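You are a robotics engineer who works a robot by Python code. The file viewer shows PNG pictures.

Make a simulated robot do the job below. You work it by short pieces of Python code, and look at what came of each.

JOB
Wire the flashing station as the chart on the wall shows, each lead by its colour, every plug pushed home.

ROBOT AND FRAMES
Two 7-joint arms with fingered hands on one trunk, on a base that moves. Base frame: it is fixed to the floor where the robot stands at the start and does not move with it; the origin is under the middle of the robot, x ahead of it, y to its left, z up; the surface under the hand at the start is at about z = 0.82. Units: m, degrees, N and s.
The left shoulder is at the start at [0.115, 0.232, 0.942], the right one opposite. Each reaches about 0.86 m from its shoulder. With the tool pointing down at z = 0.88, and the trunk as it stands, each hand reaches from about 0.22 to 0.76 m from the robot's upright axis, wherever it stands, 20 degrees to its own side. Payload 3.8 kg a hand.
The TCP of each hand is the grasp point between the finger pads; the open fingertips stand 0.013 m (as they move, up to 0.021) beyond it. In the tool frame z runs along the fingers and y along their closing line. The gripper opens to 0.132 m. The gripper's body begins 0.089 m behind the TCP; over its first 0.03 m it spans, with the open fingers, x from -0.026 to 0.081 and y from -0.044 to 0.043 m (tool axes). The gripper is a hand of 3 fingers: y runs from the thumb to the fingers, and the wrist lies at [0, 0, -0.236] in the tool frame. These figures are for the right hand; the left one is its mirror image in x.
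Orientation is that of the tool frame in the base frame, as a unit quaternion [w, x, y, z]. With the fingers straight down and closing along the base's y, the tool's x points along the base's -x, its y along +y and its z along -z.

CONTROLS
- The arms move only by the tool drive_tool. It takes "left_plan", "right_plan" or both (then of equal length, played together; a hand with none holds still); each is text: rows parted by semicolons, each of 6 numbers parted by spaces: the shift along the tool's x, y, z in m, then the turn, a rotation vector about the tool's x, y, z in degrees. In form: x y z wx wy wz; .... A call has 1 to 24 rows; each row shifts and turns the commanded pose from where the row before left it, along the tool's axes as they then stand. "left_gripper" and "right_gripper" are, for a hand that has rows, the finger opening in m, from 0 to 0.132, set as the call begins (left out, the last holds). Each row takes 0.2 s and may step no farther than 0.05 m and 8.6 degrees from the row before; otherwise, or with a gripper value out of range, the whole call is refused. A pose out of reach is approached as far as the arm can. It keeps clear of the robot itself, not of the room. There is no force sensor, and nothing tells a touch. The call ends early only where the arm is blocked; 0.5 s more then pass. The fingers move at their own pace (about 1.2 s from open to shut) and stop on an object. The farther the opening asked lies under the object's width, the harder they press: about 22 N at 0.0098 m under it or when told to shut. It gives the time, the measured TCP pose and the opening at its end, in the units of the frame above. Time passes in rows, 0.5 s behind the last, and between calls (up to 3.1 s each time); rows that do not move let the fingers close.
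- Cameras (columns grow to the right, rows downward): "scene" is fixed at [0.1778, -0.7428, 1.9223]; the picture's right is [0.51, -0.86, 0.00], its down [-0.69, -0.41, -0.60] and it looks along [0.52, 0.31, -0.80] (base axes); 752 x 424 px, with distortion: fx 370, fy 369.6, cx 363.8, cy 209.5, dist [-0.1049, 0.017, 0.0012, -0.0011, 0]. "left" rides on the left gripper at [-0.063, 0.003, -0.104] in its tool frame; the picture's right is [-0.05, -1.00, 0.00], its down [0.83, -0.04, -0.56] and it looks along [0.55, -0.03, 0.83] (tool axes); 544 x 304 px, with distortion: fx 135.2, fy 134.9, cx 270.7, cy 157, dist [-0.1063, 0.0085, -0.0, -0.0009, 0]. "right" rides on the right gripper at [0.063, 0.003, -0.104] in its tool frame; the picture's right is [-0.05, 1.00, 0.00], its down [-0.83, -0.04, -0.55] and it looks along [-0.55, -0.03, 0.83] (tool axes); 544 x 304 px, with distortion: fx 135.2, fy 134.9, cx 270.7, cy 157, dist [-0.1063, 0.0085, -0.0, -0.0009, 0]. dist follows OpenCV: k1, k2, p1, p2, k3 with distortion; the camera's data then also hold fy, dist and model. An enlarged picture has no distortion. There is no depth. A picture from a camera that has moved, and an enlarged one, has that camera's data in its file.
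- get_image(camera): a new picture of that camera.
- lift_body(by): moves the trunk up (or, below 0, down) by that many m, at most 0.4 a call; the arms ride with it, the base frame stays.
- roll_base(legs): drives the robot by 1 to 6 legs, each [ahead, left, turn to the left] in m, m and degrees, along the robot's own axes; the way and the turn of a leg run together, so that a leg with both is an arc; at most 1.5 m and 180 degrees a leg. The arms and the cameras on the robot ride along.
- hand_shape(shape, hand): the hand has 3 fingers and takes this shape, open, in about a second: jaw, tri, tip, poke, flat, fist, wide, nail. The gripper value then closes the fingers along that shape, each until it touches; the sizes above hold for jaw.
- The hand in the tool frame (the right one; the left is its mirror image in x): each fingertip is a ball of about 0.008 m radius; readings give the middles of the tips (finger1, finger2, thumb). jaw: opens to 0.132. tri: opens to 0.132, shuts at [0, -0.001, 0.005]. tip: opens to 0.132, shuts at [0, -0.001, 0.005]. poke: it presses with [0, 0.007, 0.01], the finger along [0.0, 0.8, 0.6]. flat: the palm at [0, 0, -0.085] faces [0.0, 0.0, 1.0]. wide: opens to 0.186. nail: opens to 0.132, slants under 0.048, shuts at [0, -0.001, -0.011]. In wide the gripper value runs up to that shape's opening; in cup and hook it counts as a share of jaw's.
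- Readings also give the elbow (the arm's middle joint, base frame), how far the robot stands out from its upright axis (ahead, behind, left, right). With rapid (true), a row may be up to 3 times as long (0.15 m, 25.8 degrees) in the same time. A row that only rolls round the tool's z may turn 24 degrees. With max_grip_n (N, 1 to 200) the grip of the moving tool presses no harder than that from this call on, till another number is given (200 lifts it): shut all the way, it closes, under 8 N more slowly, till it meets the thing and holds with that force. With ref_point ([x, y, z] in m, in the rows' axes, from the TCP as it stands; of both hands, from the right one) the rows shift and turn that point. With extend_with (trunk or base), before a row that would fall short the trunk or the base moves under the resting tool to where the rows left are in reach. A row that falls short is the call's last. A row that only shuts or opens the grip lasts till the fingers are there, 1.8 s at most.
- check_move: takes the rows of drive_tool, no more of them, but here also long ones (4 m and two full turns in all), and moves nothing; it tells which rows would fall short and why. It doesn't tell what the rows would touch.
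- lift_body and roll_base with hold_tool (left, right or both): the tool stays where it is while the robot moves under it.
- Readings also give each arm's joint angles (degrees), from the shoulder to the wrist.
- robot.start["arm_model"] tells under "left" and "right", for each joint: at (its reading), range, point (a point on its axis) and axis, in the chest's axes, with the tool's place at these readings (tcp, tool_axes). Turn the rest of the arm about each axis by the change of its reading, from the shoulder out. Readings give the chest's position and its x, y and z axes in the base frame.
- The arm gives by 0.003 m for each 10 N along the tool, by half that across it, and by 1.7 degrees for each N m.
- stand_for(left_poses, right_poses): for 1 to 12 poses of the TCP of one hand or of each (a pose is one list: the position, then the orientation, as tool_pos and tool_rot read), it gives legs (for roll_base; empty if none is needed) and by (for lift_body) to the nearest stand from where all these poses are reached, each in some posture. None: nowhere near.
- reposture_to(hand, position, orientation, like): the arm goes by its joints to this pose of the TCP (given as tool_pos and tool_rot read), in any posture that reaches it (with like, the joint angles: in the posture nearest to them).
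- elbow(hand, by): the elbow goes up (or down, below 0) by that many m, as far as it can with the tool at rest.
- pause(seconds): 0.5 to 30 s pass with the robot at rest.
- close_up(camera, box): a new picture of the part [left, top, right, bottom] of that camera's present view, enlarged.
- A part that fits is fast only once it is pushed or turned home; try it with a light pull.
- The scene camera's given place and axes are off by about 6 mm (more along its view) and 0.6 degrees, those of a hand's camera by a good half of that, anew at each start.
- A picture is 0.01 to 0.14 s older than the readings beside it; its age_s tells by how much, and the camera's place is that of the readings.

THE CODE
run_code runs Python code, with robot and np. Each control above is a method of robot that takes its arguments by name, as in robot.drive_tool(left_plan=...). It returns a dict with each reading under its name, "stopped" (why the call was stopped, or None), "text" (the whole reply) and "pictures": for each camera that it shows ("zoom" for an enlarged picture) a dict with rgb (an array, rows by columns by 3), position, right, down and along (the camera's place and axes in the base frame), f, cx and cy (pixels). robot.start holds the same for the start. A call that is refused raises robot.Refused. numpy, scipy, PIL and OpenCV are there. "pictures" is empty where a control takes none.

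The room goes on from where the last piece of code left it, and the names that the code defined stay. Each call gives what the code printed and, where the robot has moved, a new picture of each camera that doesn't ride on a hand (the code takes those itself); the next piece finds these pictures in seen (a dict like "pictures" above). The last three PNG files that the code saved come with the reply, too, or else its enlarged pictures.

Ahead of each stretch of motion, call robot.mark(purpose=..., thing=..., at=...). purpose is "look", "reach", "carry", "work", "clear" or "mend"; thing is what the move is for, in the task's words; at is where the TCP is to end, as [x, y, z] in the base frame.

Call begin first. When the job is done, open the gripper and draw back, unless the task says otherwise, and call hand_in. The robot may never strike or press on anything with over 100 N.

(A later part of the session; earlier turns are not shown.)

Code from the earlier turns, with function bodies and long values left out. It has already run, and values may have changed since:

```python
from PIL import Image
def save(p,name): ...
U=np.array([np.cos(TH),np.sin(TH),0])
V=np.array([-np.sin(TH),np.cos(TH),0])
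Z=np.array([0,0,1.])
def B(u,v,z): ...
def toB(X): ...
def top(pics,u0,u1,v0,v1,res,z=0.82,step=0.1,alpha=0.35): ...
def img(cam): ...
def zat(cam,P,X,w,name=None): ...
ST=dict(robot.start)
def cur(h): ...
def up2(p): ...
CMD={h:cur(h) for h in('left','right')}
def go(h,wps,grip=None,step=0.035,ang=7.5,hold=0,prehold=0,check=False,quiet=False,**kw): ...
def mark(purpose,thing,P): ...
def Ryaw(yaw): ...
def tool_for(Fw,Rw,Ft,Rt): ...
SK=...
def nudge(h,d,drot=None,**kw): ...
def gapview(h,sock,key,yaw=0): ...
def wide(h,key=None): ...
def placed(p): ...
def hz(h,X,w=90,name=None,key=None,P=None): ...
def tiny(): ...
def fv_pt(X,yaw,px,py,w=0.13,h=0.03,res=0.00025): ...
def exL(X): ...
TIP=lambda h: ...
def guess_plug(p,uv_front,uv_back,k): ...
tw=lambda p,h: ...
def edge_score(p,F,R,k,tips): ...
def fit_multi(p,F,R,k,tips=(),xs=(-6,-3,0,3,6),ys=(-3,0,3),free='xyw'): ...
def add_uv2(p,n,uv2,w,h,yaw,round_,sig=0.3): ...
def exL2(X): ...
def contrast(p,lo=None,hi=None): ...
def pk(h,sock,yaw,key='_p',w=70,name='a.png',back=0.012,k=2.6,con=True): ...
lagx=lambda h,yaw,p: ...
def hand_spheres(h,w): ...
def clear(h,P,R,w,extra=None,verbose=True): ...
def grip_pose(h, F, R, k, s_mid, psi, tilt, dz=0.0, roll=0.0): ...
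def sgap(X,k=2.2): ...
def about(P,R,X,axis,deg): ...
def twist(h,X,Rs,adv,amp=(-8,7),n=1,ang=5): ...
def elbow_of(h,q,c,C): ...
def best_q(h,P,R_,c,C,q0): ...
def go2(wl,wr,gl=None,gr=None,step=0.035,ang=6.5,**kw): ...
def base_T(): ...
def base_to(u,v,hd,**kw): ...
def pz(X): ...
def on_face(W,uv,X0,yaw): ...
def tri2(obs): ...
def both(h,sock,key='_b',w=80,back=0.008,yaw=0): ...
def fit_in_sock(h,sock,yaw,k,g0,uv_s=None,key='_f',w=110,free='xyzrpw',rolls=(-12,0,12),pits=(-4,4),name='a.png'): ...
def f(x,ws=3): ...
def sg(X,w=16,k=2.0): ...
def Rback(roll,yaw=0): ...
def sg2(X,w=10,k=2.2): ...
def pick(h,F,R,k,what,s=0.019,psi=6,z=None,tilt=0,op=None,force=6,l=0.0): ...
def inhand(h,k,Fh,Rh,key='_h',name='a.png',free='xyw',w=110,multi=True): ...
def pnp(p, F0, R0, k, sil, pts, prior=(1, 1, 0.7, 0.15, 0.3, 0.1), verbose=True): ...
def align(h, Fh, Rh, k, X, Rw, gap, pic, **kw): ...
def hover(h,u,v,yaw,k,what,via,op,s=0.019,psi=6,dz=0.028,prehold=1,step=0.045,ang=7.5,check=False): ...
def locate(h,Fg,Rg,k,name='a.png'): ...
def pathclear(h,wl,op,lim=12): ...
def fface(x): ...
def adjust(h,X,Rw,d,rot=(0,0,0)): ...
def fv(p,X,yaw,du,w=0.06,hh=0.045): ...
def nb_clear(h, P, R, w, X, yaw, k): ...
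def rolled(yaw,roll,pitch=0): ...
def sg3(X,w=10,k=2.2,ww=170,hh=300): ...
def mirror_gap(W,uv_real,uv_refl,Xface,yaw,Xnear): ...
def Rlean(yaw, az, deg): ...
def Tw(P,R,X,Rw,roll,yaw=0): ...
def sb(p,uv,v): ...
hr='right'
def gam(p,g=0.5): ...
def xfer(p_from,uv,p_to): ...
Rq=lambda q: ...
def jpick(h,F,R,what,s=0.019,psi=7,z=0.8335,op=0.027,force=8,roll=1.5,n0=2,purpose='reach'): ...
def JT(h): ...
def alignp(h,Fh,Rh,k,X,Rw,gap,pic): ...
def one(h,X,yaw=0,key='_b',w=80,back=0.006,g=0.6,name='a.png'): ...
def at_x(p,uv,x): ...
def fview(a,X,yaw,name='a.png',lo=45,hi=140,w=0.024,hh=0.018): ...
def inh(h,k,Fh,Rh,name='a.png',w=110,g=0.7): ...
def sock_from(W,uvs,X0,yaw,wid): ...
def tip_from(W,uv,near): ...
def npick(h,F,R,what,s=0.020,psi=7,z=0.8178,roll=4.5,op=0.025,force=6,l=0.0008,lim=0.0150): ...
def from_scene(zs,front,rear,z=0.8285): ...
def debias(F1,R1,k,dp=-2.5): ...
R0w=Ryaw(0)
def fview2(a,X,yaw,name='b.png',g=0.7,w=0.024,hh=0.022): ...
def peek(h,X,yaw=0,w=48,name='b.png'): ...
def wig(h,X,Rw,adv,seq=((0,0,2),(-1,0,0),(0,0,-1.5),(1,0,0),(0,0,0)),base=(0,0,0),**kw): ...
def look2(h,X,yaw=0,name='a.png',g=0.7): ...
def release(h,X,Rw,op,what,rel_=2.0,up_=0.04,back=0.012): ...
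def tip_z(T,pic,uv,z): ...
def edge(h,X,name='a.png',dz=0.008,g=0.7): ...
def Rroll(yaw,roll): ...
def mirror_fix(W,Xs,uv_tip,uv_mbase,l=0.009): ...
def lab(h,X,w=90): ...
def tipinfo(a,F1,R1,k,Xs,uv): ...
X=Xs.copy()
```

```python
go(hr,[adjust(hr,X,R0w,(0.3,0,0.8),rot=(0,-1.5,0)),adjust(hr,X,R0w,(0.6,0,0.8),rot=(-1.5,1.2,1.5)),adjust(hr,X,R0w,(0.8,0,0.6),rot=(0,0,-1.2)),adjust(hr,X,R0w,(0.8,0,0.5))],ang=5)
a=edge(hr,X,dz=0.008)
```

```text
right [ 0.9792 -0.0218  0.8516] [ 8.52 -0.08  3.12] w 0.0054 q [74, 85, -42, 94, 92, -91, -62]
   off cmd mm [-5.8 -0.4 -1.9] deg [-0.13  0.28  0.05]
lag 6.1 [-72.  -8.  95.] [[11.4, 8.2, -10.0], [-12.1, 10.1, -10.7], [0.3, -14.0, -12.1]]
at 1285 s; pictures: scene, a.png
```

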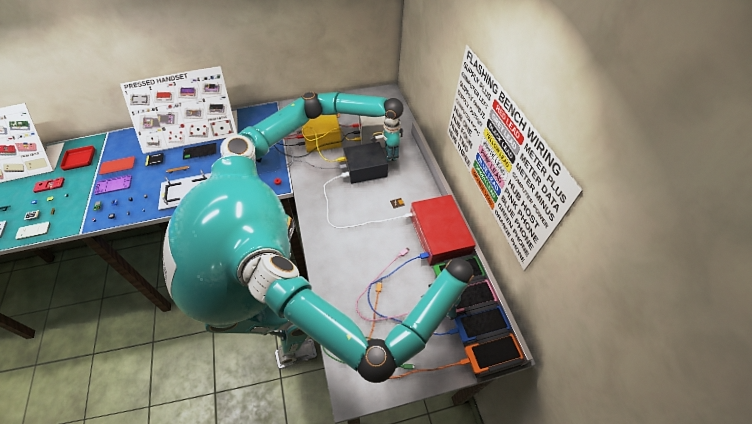

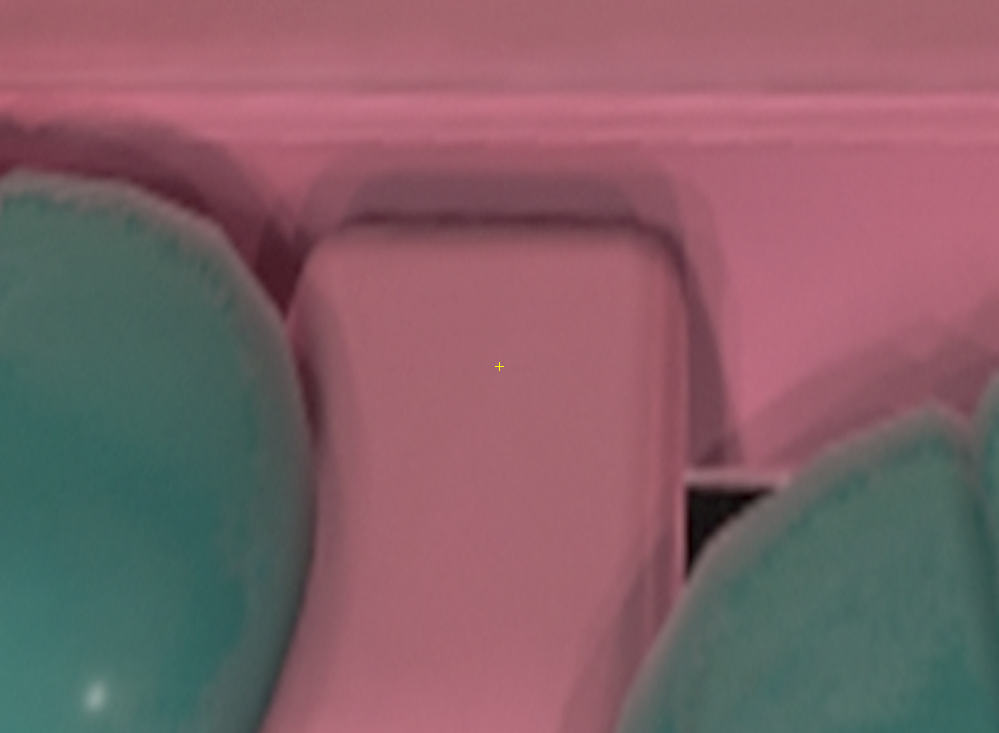

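```python
go(hr,[adjust(hr,X,R0w,(-9.8,0,-0.3))],step=0.006)
a=edge(hr,X,dz=-0.001)
```

```text
right [ 0.9779 -0.0221  0.8517] [8.54 0.65 3.12] w 0.0051 q [74, 85, -42, 95, 93, -90, -61]
   off cmd mm [ 2.8 -0.7 -1.5] deg [-0.02 -0.44  0.03]
lag -3.0 [-83.  -9.  94.] [[11.4, 8.2, -10.0], [-12.1, 10.1, -10.7], [0.3, -14.0, -12.1]]
at 1289 s; pictures: scene, a.png
```

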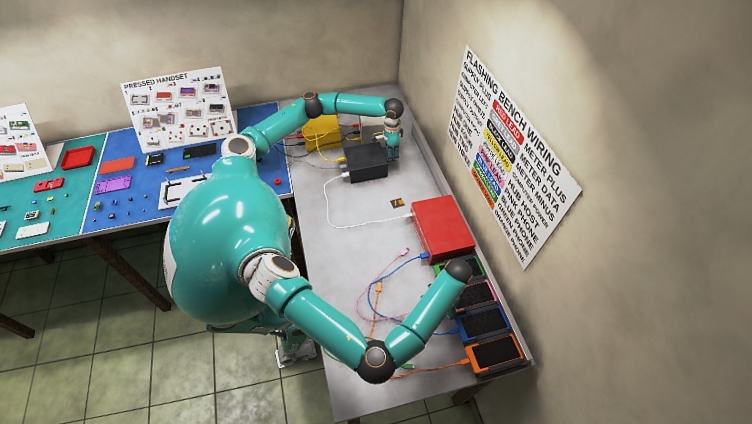

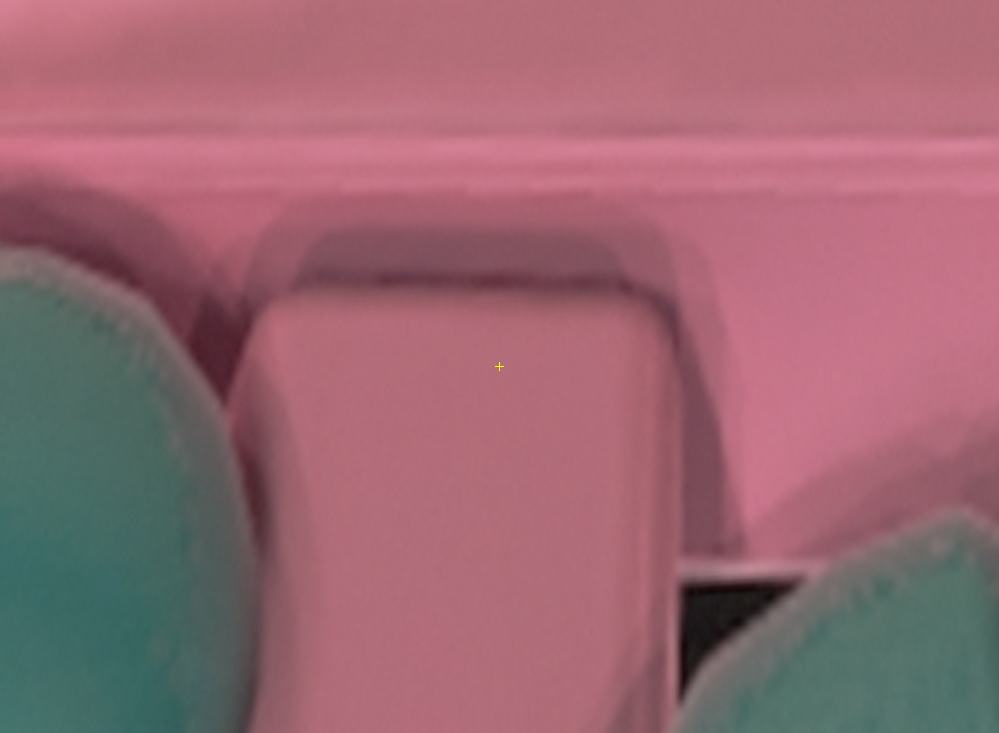

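```python
wl=release(hr,X,R0w,0.021,'pink lead, small plug',rel_=2.7)
F,R=hover(hr,0.832,-0.167,-17,'C','green lead, small plug',wl+[(B(0.90,-0.10,0.895),Rroll(-3,1))],0.021,s=0.0205,psi=6.5,prehold=0)
a=wide(hr);im=top([placed(a)],0.72,1.0,-0.28,0.04,0.00035,z=0.8243,step=0.05);Image.fromarray(np.asarray(im)).save('b.png')
```

```text
[ 0.976 -0.021  0.868] 0.5 {'phones': (np.float64(3.5), [-12.0, 19.0, -11.0])}
[ 0.976 -0.021  0.868] 1 {'phones': (np.float64(8.8), [-12.0, 19.0, -11.0])}
right [ 0.8294 -0.1667  0.845 ] [-10.35   0.55   0.42] w 0.0209 q [56, 128, -58, 115, 114, -56, -64]
   off cmd mm [ 4.4 -1.9 -1.5] deg [ 0.32 -0.62  0.15]
score 4.91 fit {'x': np.float64(-0.01), 'y': np.float64(0.03), 'w': np.float64(0.05)} n 79 rms 0.27
[ 0.8402 -0.1701  0.8245] -16.0
at 1296 s; pictures: scene, a.png, b.png
```

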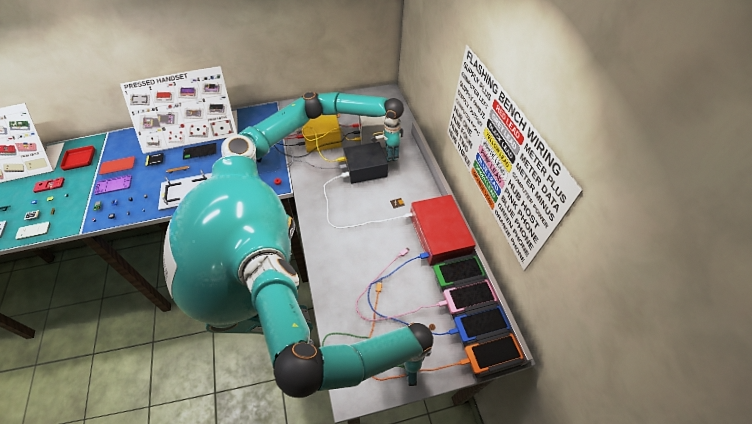

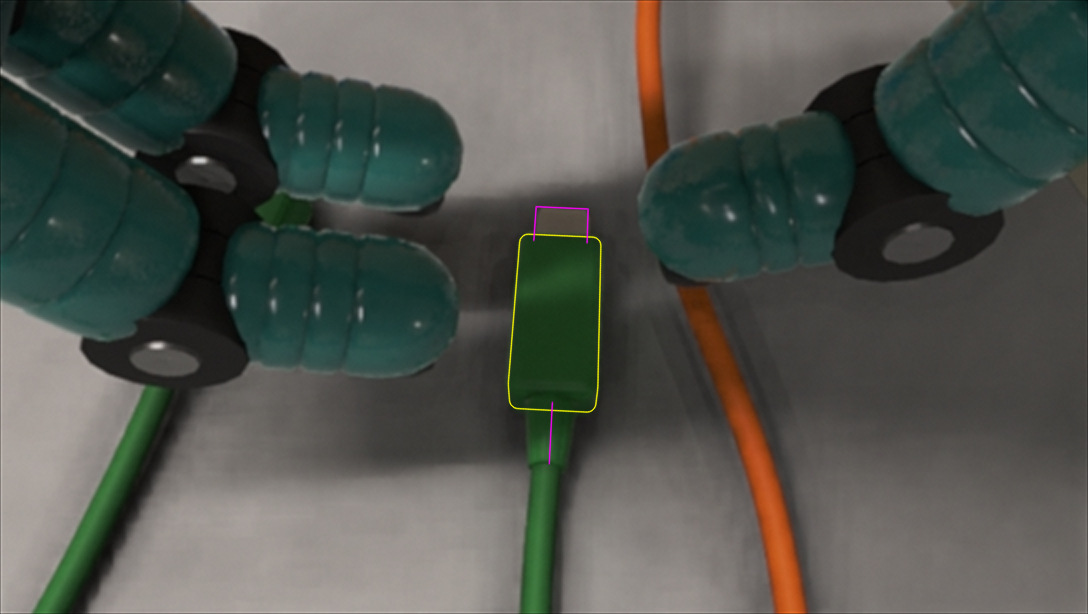

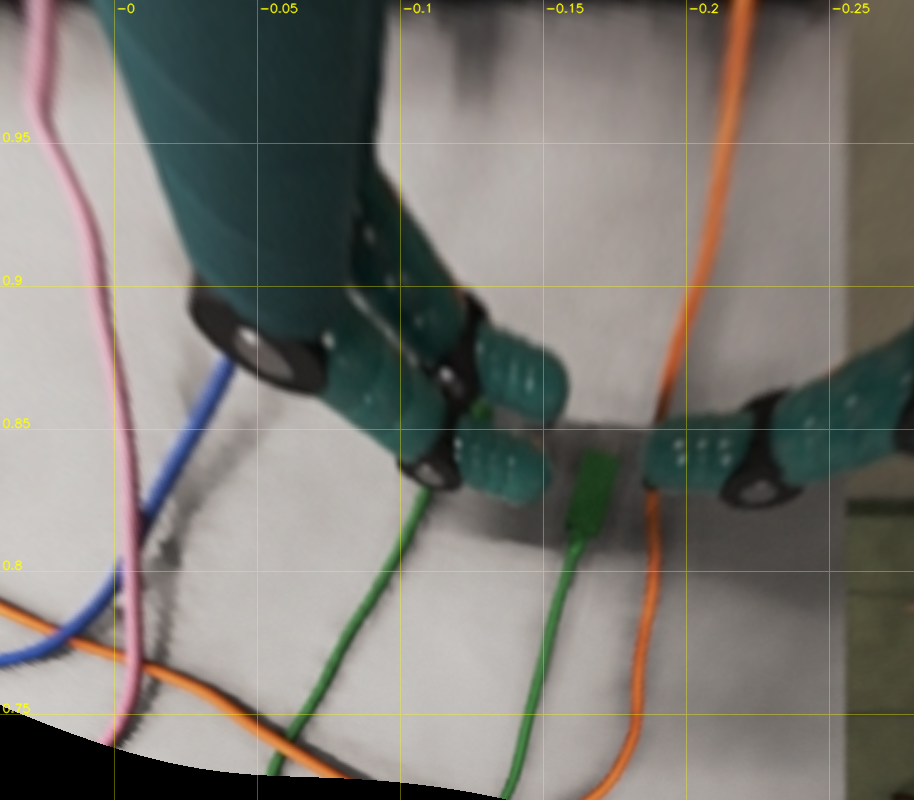

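```python
w=npick(hr,F+0.0008*R[:,1],R,'green lead, small plug',s=0.0206,psi=6.5,z=0.8180,roll=2.2,op=0.0175,force=6)
Pm,Rm_=cur(hr);Fh0=CMD[hr][1].T@(F-CMD[hr][0]);Fh0[2]=(Rm_.T@(F-Pm))[2];Rh0=Rm_.T@R
F1,R1=inhand(hr,'C',Fh0,Rh0)
```

```text
{}
right [ 0.8239 -0.1657  0.8169] [-9.15  0.84  2.11] w 0.018 q [55, 126, -62, 115, 114, -51, -66]
   off cmd mm [ 3.2 -2.4 -1.1] deg [-0.17 -0.57  0.36]
0.0079 [[11.6, 7.9, -11.6], [-11.8, 10.5, -10.4], [0.0, -15.2, -12.5]]
score 4.85 fit {'x': np.float64(-0.01), 'y': np.float64(-0.0), 'w': np.float64(0.0)} n 46 rms 0.45
in hand [-19.9  -4.3  -7.4] rpw [-2.   0.7 -6.8] [[11.6, 7.9, -11.6], [-11.8, 10.5, -10.4], [0.0, -15.2, -12.5]]
at 1300 s; pictures: scene, a.png
```

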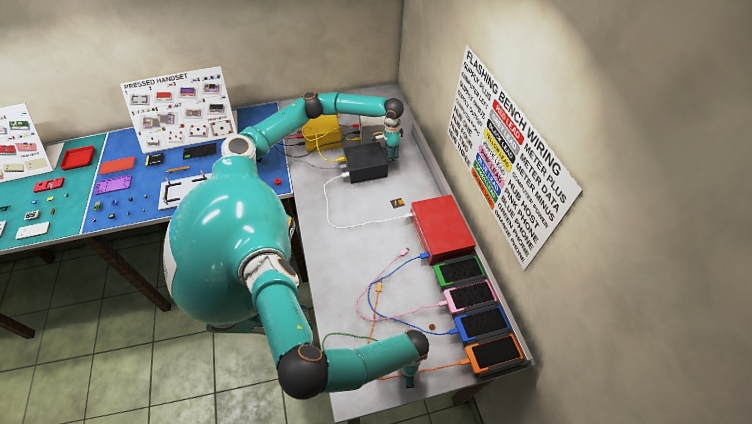

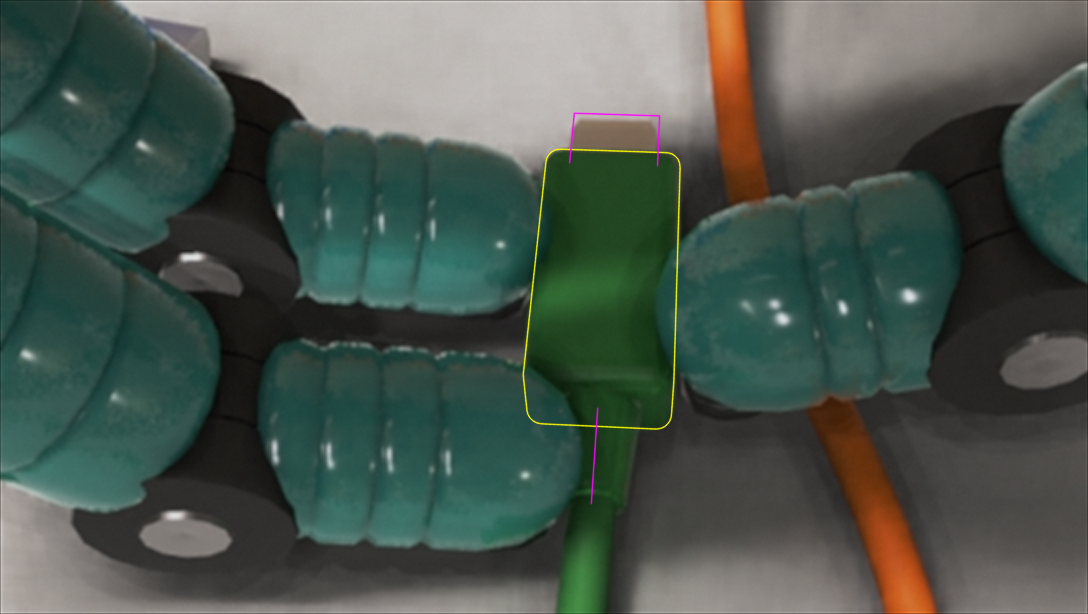

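```python
X=SK['gr'].copy()+0.0008*Z+0.0005*V
Ph,Rt=tool_for(X,R0w,F1,R1);clear(hr,Ph,Rt,0.0079);print(nb_clear(hr,Ph,Rt,0.0079,SK['h4'],0,'A'))
Pt,Rt=tool_for(X-(0.0065+0.008)*U+0.001*Z,R0w,F1,R1)
P0,R0=CMD[hr]
wl=[(P0+0.008*Z,R0),(P0+0.016*Z,R0),(P0+0.045*Z+0.003*U,R0),(B(0.865,-0.09,0.892),Rroll(0,2)),(B(0.915,0.01,0.893),Rroll(5,2)),(B(0.943,0.06,0.875),Rt),(Pt-0.005*U+0.004*Z,Rt),(Pt,Rt)]
pathclear(hr,wl,0.0079,lim=8);print(toB(Pt))
mark('carry','green lead, small plug to the green phone',Pt)
go(hr,wl,step=0.035,ang=6.5)
F1,R1=inhand(hr,'C',F1,R1,name=None)
a=hz(hr,X-0.014*U,120,'a.png','_z');W=placed(a)
sc=img('scene');zs=zat('scene',sc,B(0.82,0.0,0.825),200,'b.png')
```

```text
{'hub': (np.float64(5.2), [-12.0, 48.0, -49.0]), 'phones': (np.float64(1.8), [-12.0, 12.0, -11.0])}
30.2
[0.96194276 0.0686088  0.85347334]
right [0.9643 0.0696 0.8508] [6.98 0.99 2.04] w 0.0068 q [80, 76, -43, 103, 88, -95, -44]
   off cmd mm [ 2.3  1.  -2.7] deg [ 0.11 -0.18  0.12]
score 4.85 fit {'x': np.float64(-0.01), 'y': np.float64(0.0), 'w': np.float64(0.0)} n 46 rms 0.49
in hand [-20.1  -4.4  -7.4] rpw [-2.   0.7 -7.1] [[11.6, 7.9, -11.6], [-11.8, 10.5, -10.4], [0.0, -15.2, -12.5]]
at 1309 s; pictures: scene, a.png, b.png
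```

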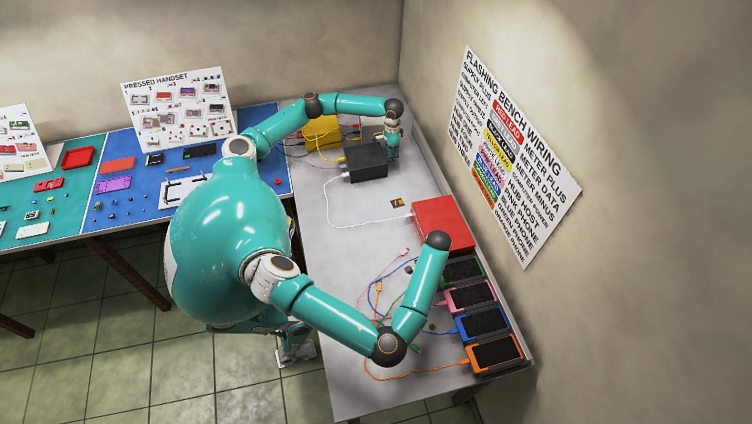

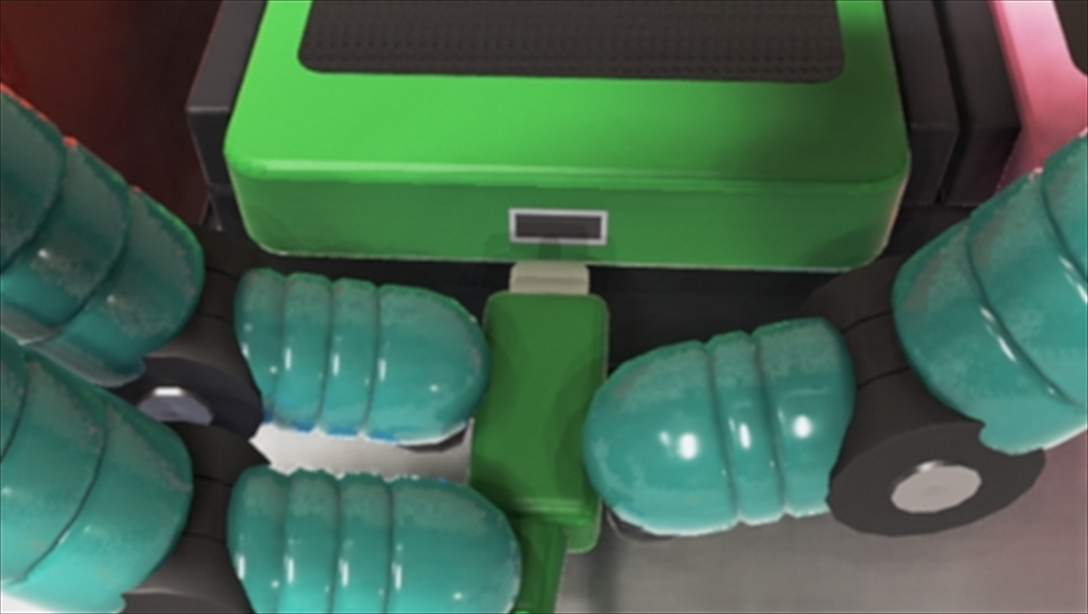

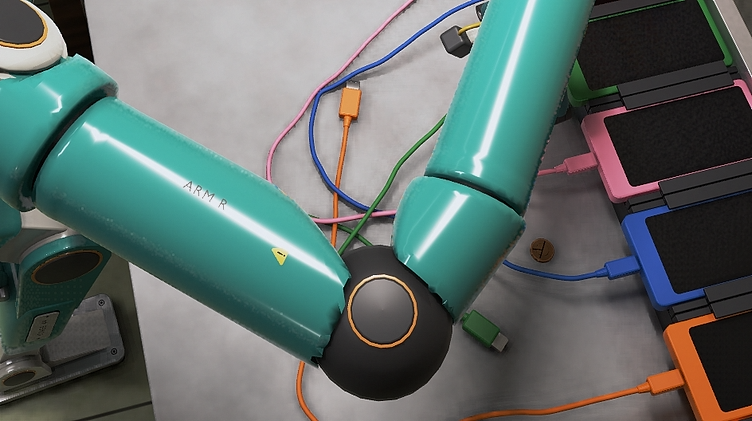

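```python
Xs=sock_from(W,[(509,208),(608,210),(511,242),(607,245)],X,0,10.8);print('sock',toB(Xs).round(4))
tipinfo(a,F1,R1,'C',Xs,(550,263))
tipinfo(a,F1,R1,'C',on_face(W,np.array((559,226))/2,X-0.002*U,0),(550,263))
```

```text
sock [0.9945 0.0657 0.8611]
tip top - sock [-5.7  0.7  0.1] model [-5.7  0.6  0.1] ray [ 0.7   0.03 -0.71] rot [ 0.2 -0.4 -0.2]
tip top - sock [-5.9  0.7  0.2] model [-5.9  0.6  0.2] ray [ 0.7   0.03 -0.71] rot [ 0.2 -0.4 -0.2]
at 1309 s; pictures: none, as the robot has not moved
```

```python
X=Xs.copy();SK['gr']=X.copy()
mark('work','green lead, small plug into the green phone',CMD[hr][0]+0.012*U)
go(hr,[adjust(hr,X,R0w,(3.8,-0.4,1.0))])
a=peek(hr,X,0)
```

```text
right [0.967  0.0681 0.8537] [6.87 0.98 2.04] w 0.0068 q [80, 76, -43, 102, 88, -96, -44]
   off cmd mm [ 1.3 -0.1 -0.8] deg [ 0.11 -0.18  0.02]
lag -1.2 [ 1.   0.4 -1.5] cam [-92.  -4.  93.] [[11.6, 7.9, -11.6], [-11.8, 10.5, -10.4], [0.0, -15.2, -12.5]]
at 1312 s; pictures: scene, b.png
```

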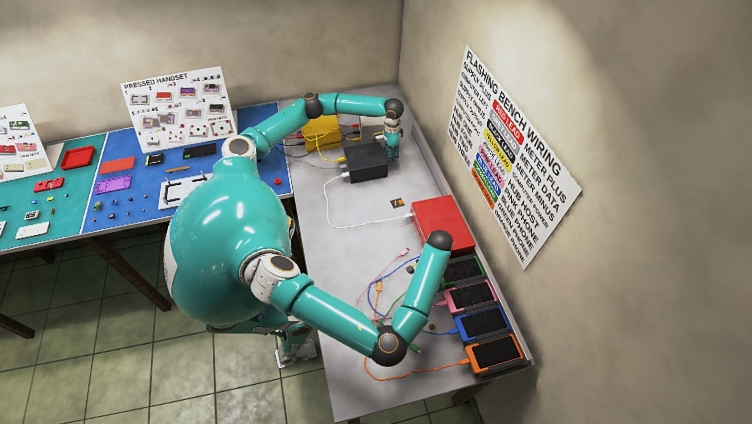

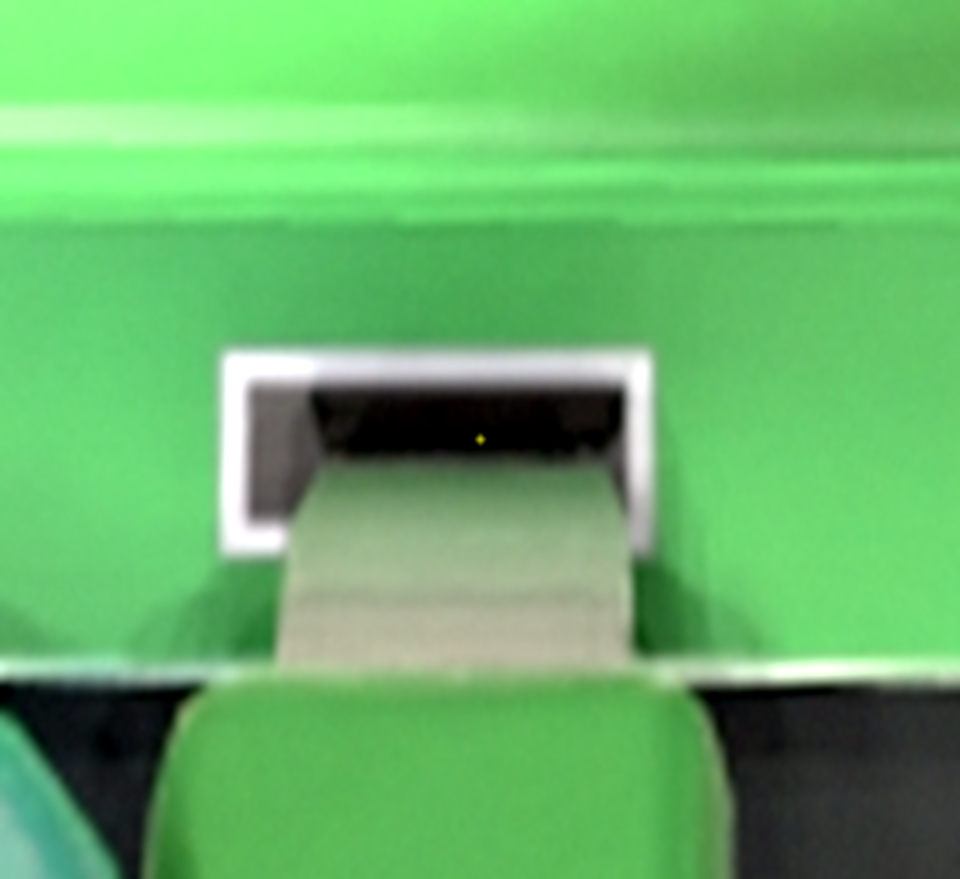

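```python
go(hr,[adjust(hr,X,R0w,(-0.1,0.8,0.8)),adjust(hr,X,R0w,(2.0,0.8,0.8))])
a=peek(hr,X,0)
```

```text
right [0.9679 0.0674 0.8526] [6.87 0.98 2.04] w 0.0057 q [80, 76, -43, 101, 88, -96, -44]
   off cmd mm [ 0.2 -1.6 -2.7] deg [ 0.11 -0.18  0.02]
lag -0.8 [ 1.4  0.1 -2. ] cam [-90.  -4.  94.] [[11.6, 7.9, -11.6], [-11.8, 10.5, -10.4], [-0.6, -15.2, -12.1]]
at 1316 s; pictures: scene, b.png
```

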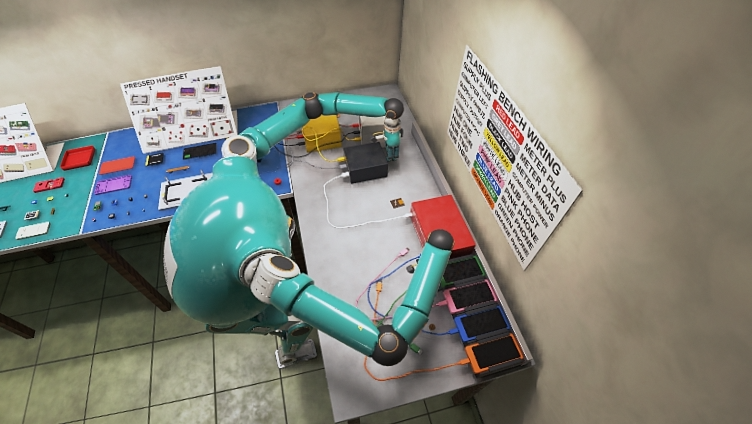

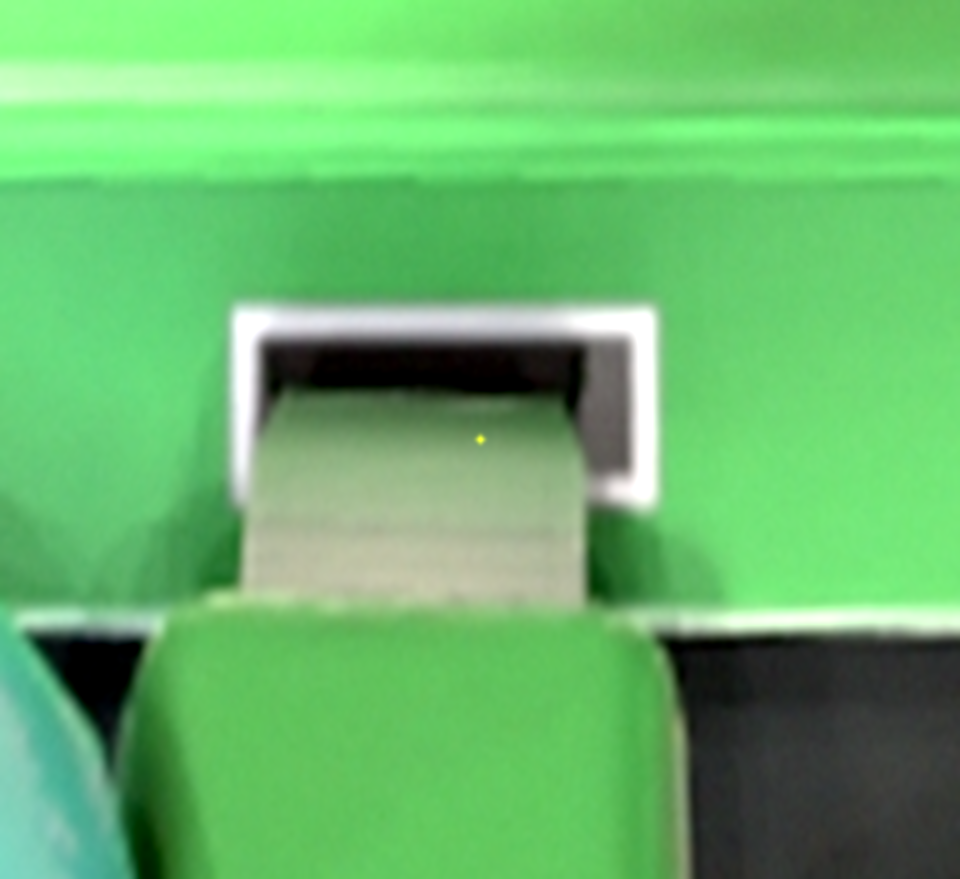

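```python
go(hr,[adjust(hr,X,R0w,(-0.5,-0.5,0.5),rot=(0,0,0.8)),adjust(hr,X,R0w,(1.0,-0.5,0.5),rot=(0,0,0.8))])
a=peek(hr,X,0)
```

```text
right [0.9697 0.0678 0.8538] [7.82 1.15 1.97] w 0.0049 q [80, 76, -43, 101, 88, -96, -46]
   off cmd mm [ 1.  -0.3 -2. ] deg [ 0.05 -0.35  0.15]
lag -0.8 [ 0.6 -0.  -1.2] cam [-89.  -6.  95.] [[11.6, 7.9, -11.6], [-11.8, 10.3, -9.9], [-0.6, -15.2, -12.1]]
at 1320 s; pictures: scene, b.png
```

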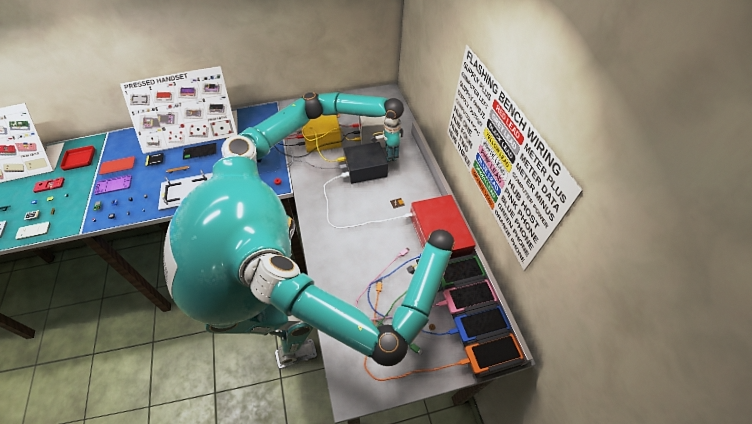

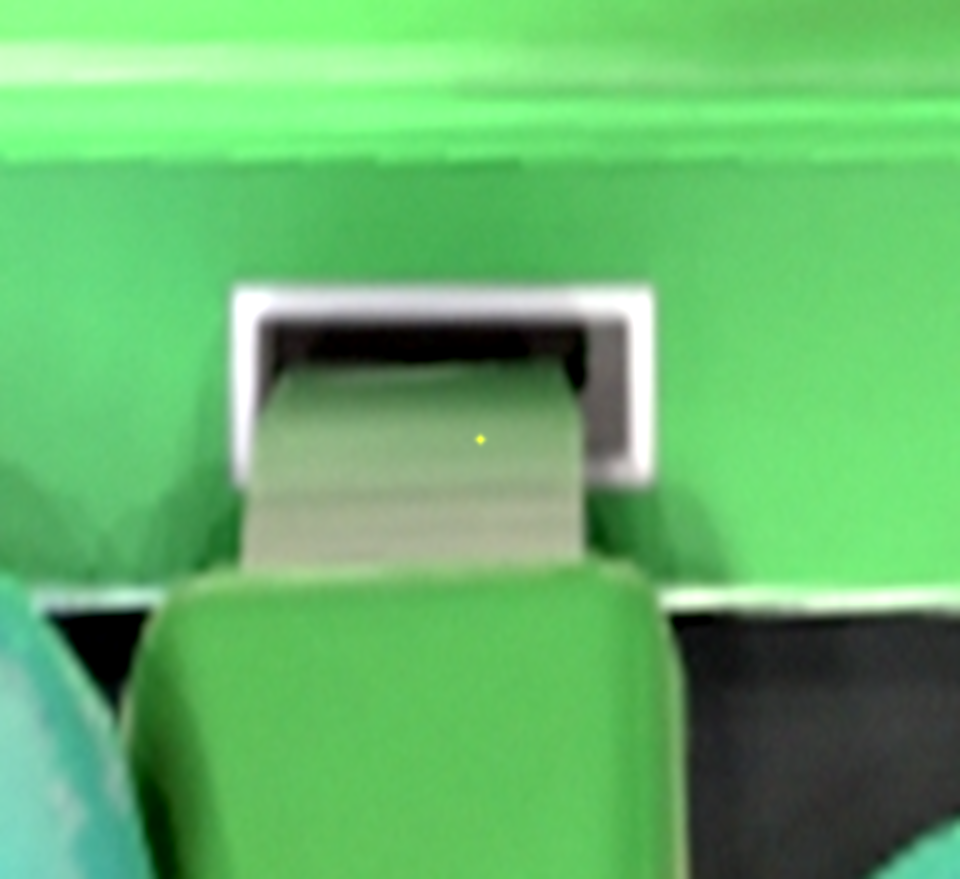

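```python
go(hr,[adjust(hr,X,R0w,(-2.0,-0.2,0.1),rot=(0.8,0,-0.3)),adjust(hr,X,R0w,(-1.6,-0.3,0.2),rot=(0.8,0,-0.3))])
a=peek(hr,X,0)
```

```text
right [0.969  0.0672 0.8544] [7.58 1.32 2.88] w 0.0049 q [80, 76, -43, 101, 88, -95, -46]
   off cmd mm [ 1.9 -0.8 -1.6] deg [ 0.18 -0.4   0.2 ]
lag -1.7 [ 1.6 -0.2 -1. ] cam [-91.  -7.  95.] [[11.6, 7.9, -11.6], [-11.8, 10.3, -9.9], [-0.6, -15.2, -12.1]]
at 1325 s; pictures: scene, b.png
```

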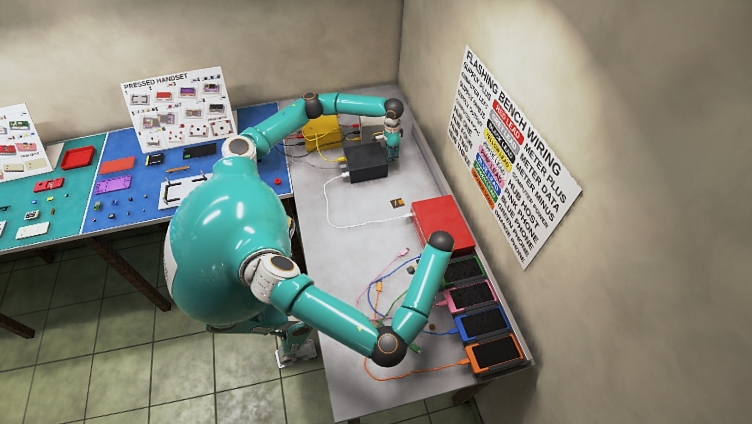

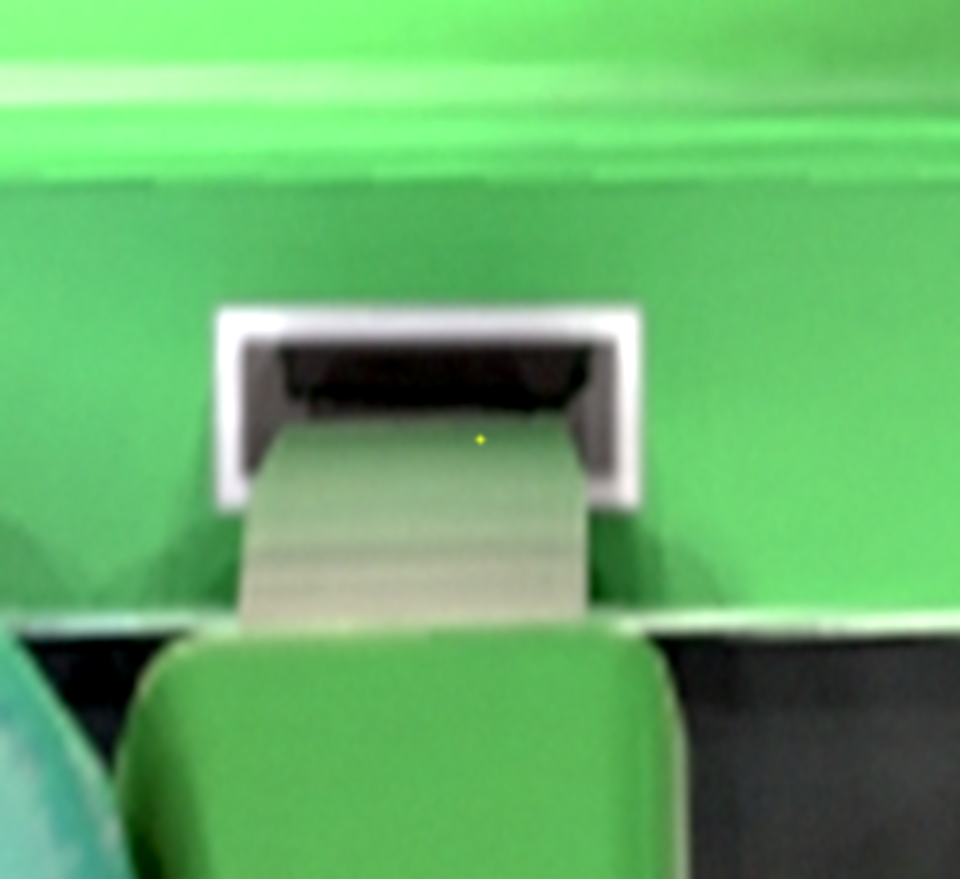

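```python
go(hr,[adjust(hr,X,R0w,(0.6,-0.1,0.1),rot=(0,0,-1.3)),adjust(hr,X,R0w,(2.8,-0.1,0.1),rot=(0,0,-1.3))])
a=peek(hr,X,0)
```

```text
right [0.9699 0.0678 0.8554] [6.37 1.07 2.81] w 0.0049 q [80, 76, -43, 101, 88, -95, -44]
   off cmd mm [-0.  -0.8 -0.7] deg [ 0.08 -0.16  0.31]
lag -0.5 [ 1.1  0.1 -1.3] cam [-88.  -4.  95.] [[11.6, 7.9, -11.6], [-11.8, 10.3, -9.9], [-0.6, -15.2, -12.1]]
at 1329 s; pictures: scene, b.png
```

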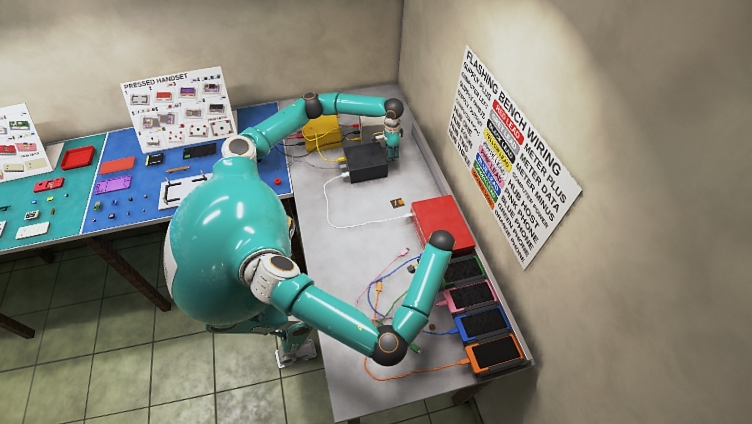

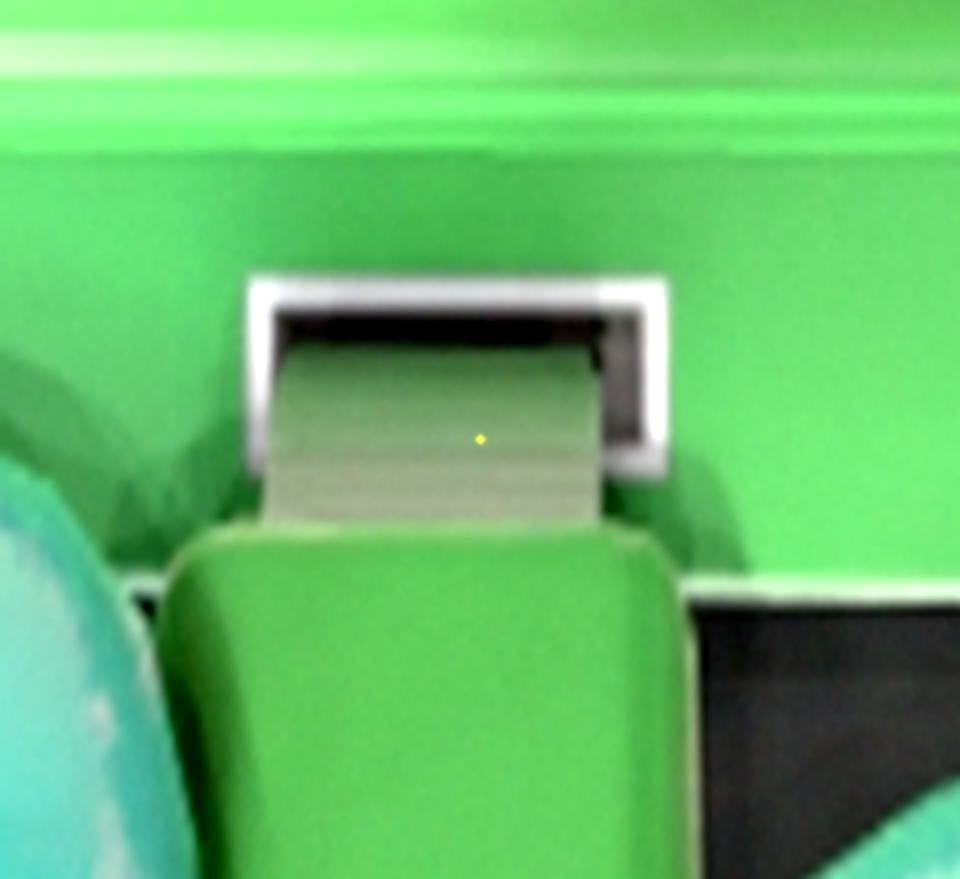

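```python
go(hr,[adjust(hr,X,R0w,(0.2,-0.55,0))],quiet=True)
go(hr,[],grip=0.0,hold=1,max_grip_n=18,quiet=True)
wig(hr,X,R0w,5.5,seq=((0,0,-1.5),(-1,0,0),(0,0,1.5),(1,0,0),(0,0,0)))
a=peek(hr,X+0.002*Z,0)
```

```text
right [0.9743 0.0673 0.8543] [6.23 1.21 2.75] w 0.0 q [80, 76, -43, 100, 88, -95, -45]
   off cmd mm [-1.3 -0.8 -1.8] deg [ 0.03 -0.31  0.16]
lag 1.3 [-1.3 -1.3 -2.7] cam [-82.  -5.  93.] [[12.3, -1.6, -15.1], [-12.2, 12.6, -8.2], [-0.1, -11.3, -12.2]]
at 1336 s; pictures: scene, b.png
```

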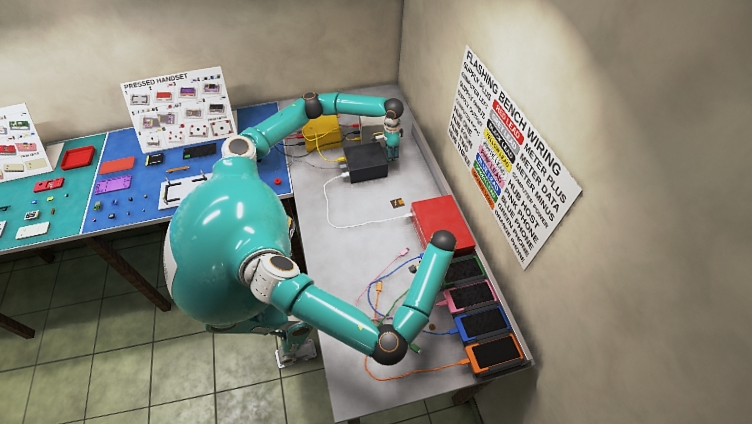

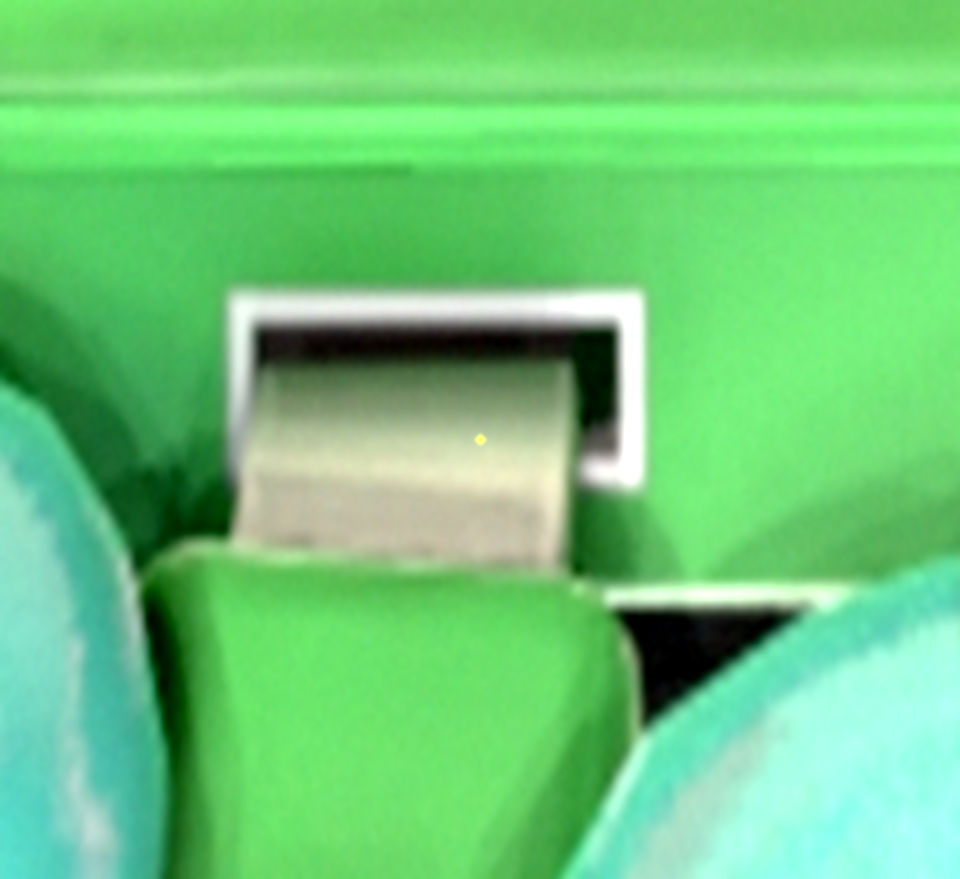

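```python
a=hz(hr,X-0.02*U,120,None,'_z');save(gam(up2(a),0.8),'a.png');print(ST['text'][:600])
```

```text
clock: 1334.0
left_tool_pos: [1.1139, -0.2959, 0.8864]
left_tool_rot: [0.001, 0.923, -0.386, 0.002]
left_gripper_width: 0.0
left_shape: jaw
left_fingertips: [[-0.0129, 0.0011, 0.0041], [0.0114, 0.0026, 0.0036], [-0.0004, -0.0019, 0.002]]
left_joint angles: [107.1, 54.3, -64.9, 70.9, 88.8, -96.5, -58.5]
left_elbow: [1.0171, -0.0146, 1.091]
right_tool_pos: [0.7309, -0.6478, 0.8543]
right_tool_rot: [0.018, 0.336, 0.941, 0.019]
right_gripper_width: 0.0
right_shape: nail
right_fingertips: [[0.0123, -0.0016, -0.0151], [-0.0122, 0.0126, -0.0082], [-0.0001, -0.0113, -0.0122]]
right_joint angles: [80.4
at 1338 s; pictures: a.png
```

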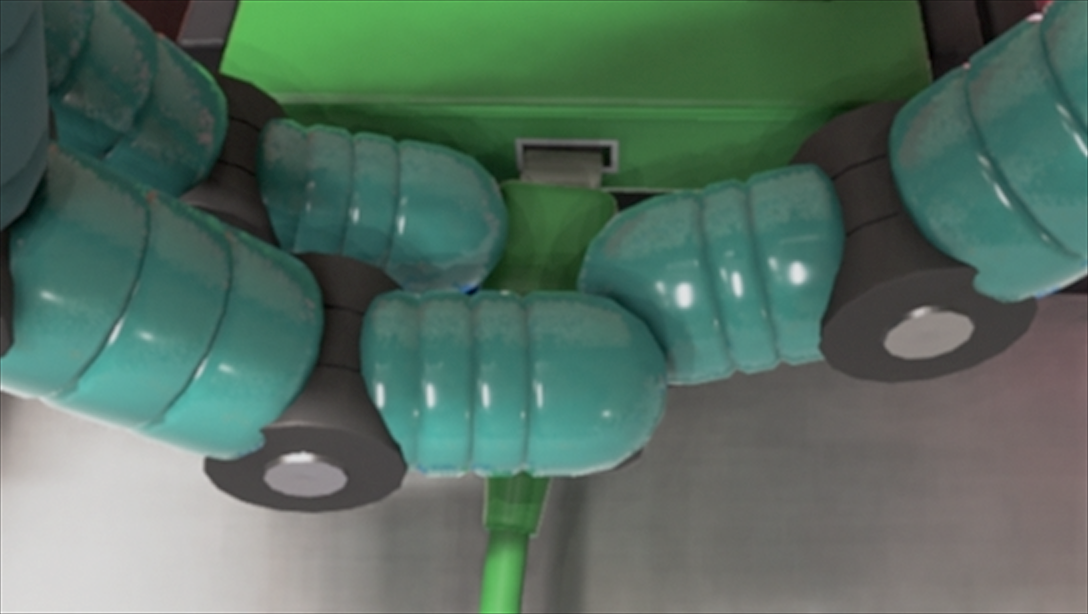

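```python
Pd=B(0.934,0.066,0.8228);Rd=Rroll(8,2.5)
mark('mend','green lead, small plug (lay it down to grip anew)',Pd)
go(hr,[adjust(hr,X,R0w,(-2.5,0,0))],grip=0.0,max_grip_n=9,quiet=True)
go(hr,[adjust(hr,X,R0w,(-10,0,0)),(B(0.945,0.066,0.845),Rd),(Pd+0.008*Z,Rd),(Pd,Rd)],step=0.014)
a=hz(hr,TIP(hr),130,None,'_z');save(gam(up2(a),0.8),'a.png')
```

```text
right [0.9358 0.065  0.8234] [8.06 0.42 2.68] w 0.0 q [74, 79, -42, 108, 87, -91, -43]
   off cmd mm [ 1.8 -1.   0.6] deg [ 0.24 -0.39  0.04]
at 1343 s; pictures: scene, a.png
```

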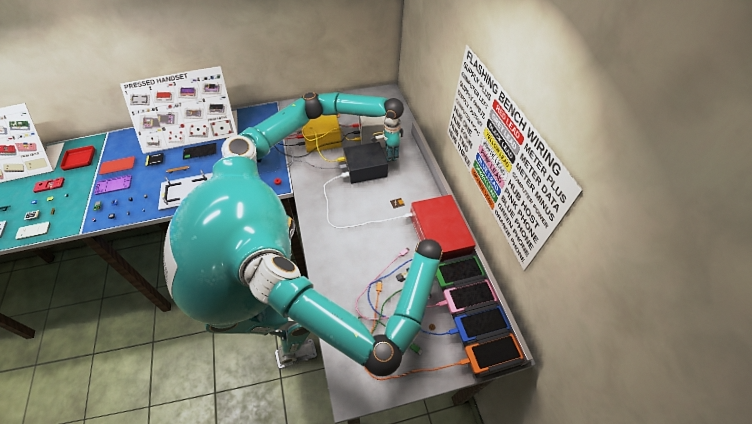

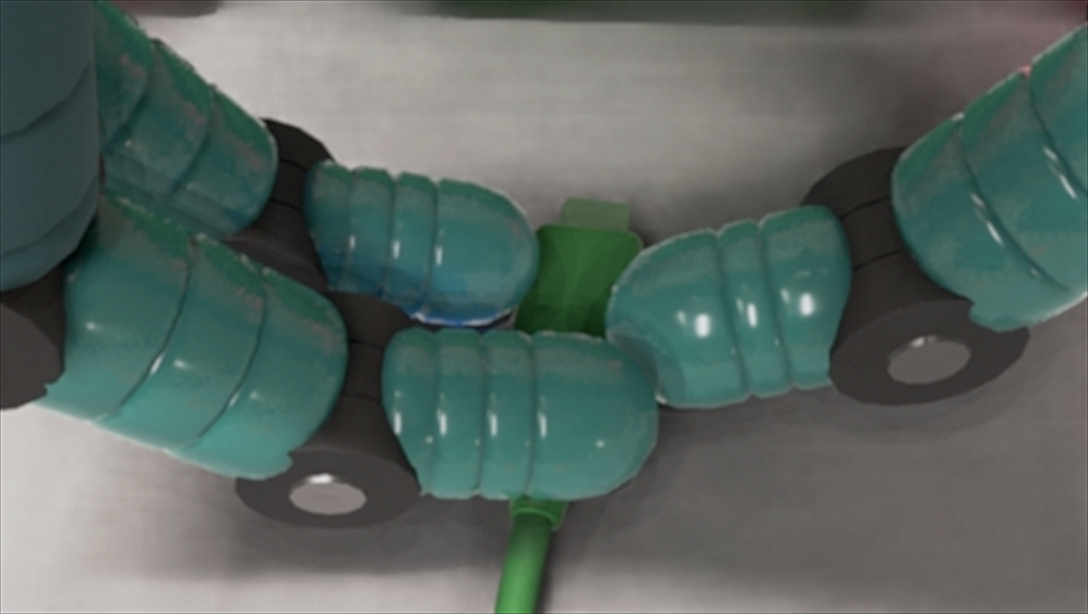

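```python
go(hr,[(Pd+0.002*Z,Rd)],grip=0.022,prehold=3,hold=1)
Fg=B(0.9495,0.064,0.8245)
F,R=locate(hr,Fg,Ryaw(-4),'C')
```

```text
right [0.9345 0.0652 0.8218] [8.16 0.24 2.5 ] w 0.0227 q [74, 79, -42, 109, 87, -91, -43]
   off cmd mm [ 0.5 -0.8 -3. ] deg [ 0.04 -0.24  0.15]
score 4.79 fit {'x': np.float64(0.0), 'y': np.float64(0.02), 'w': np.float64(0.03)} n 80 rms 0.53
[0.9597 0.0705 0.8245] 3.9
at 1349 s; pictures: scene, a.png
```

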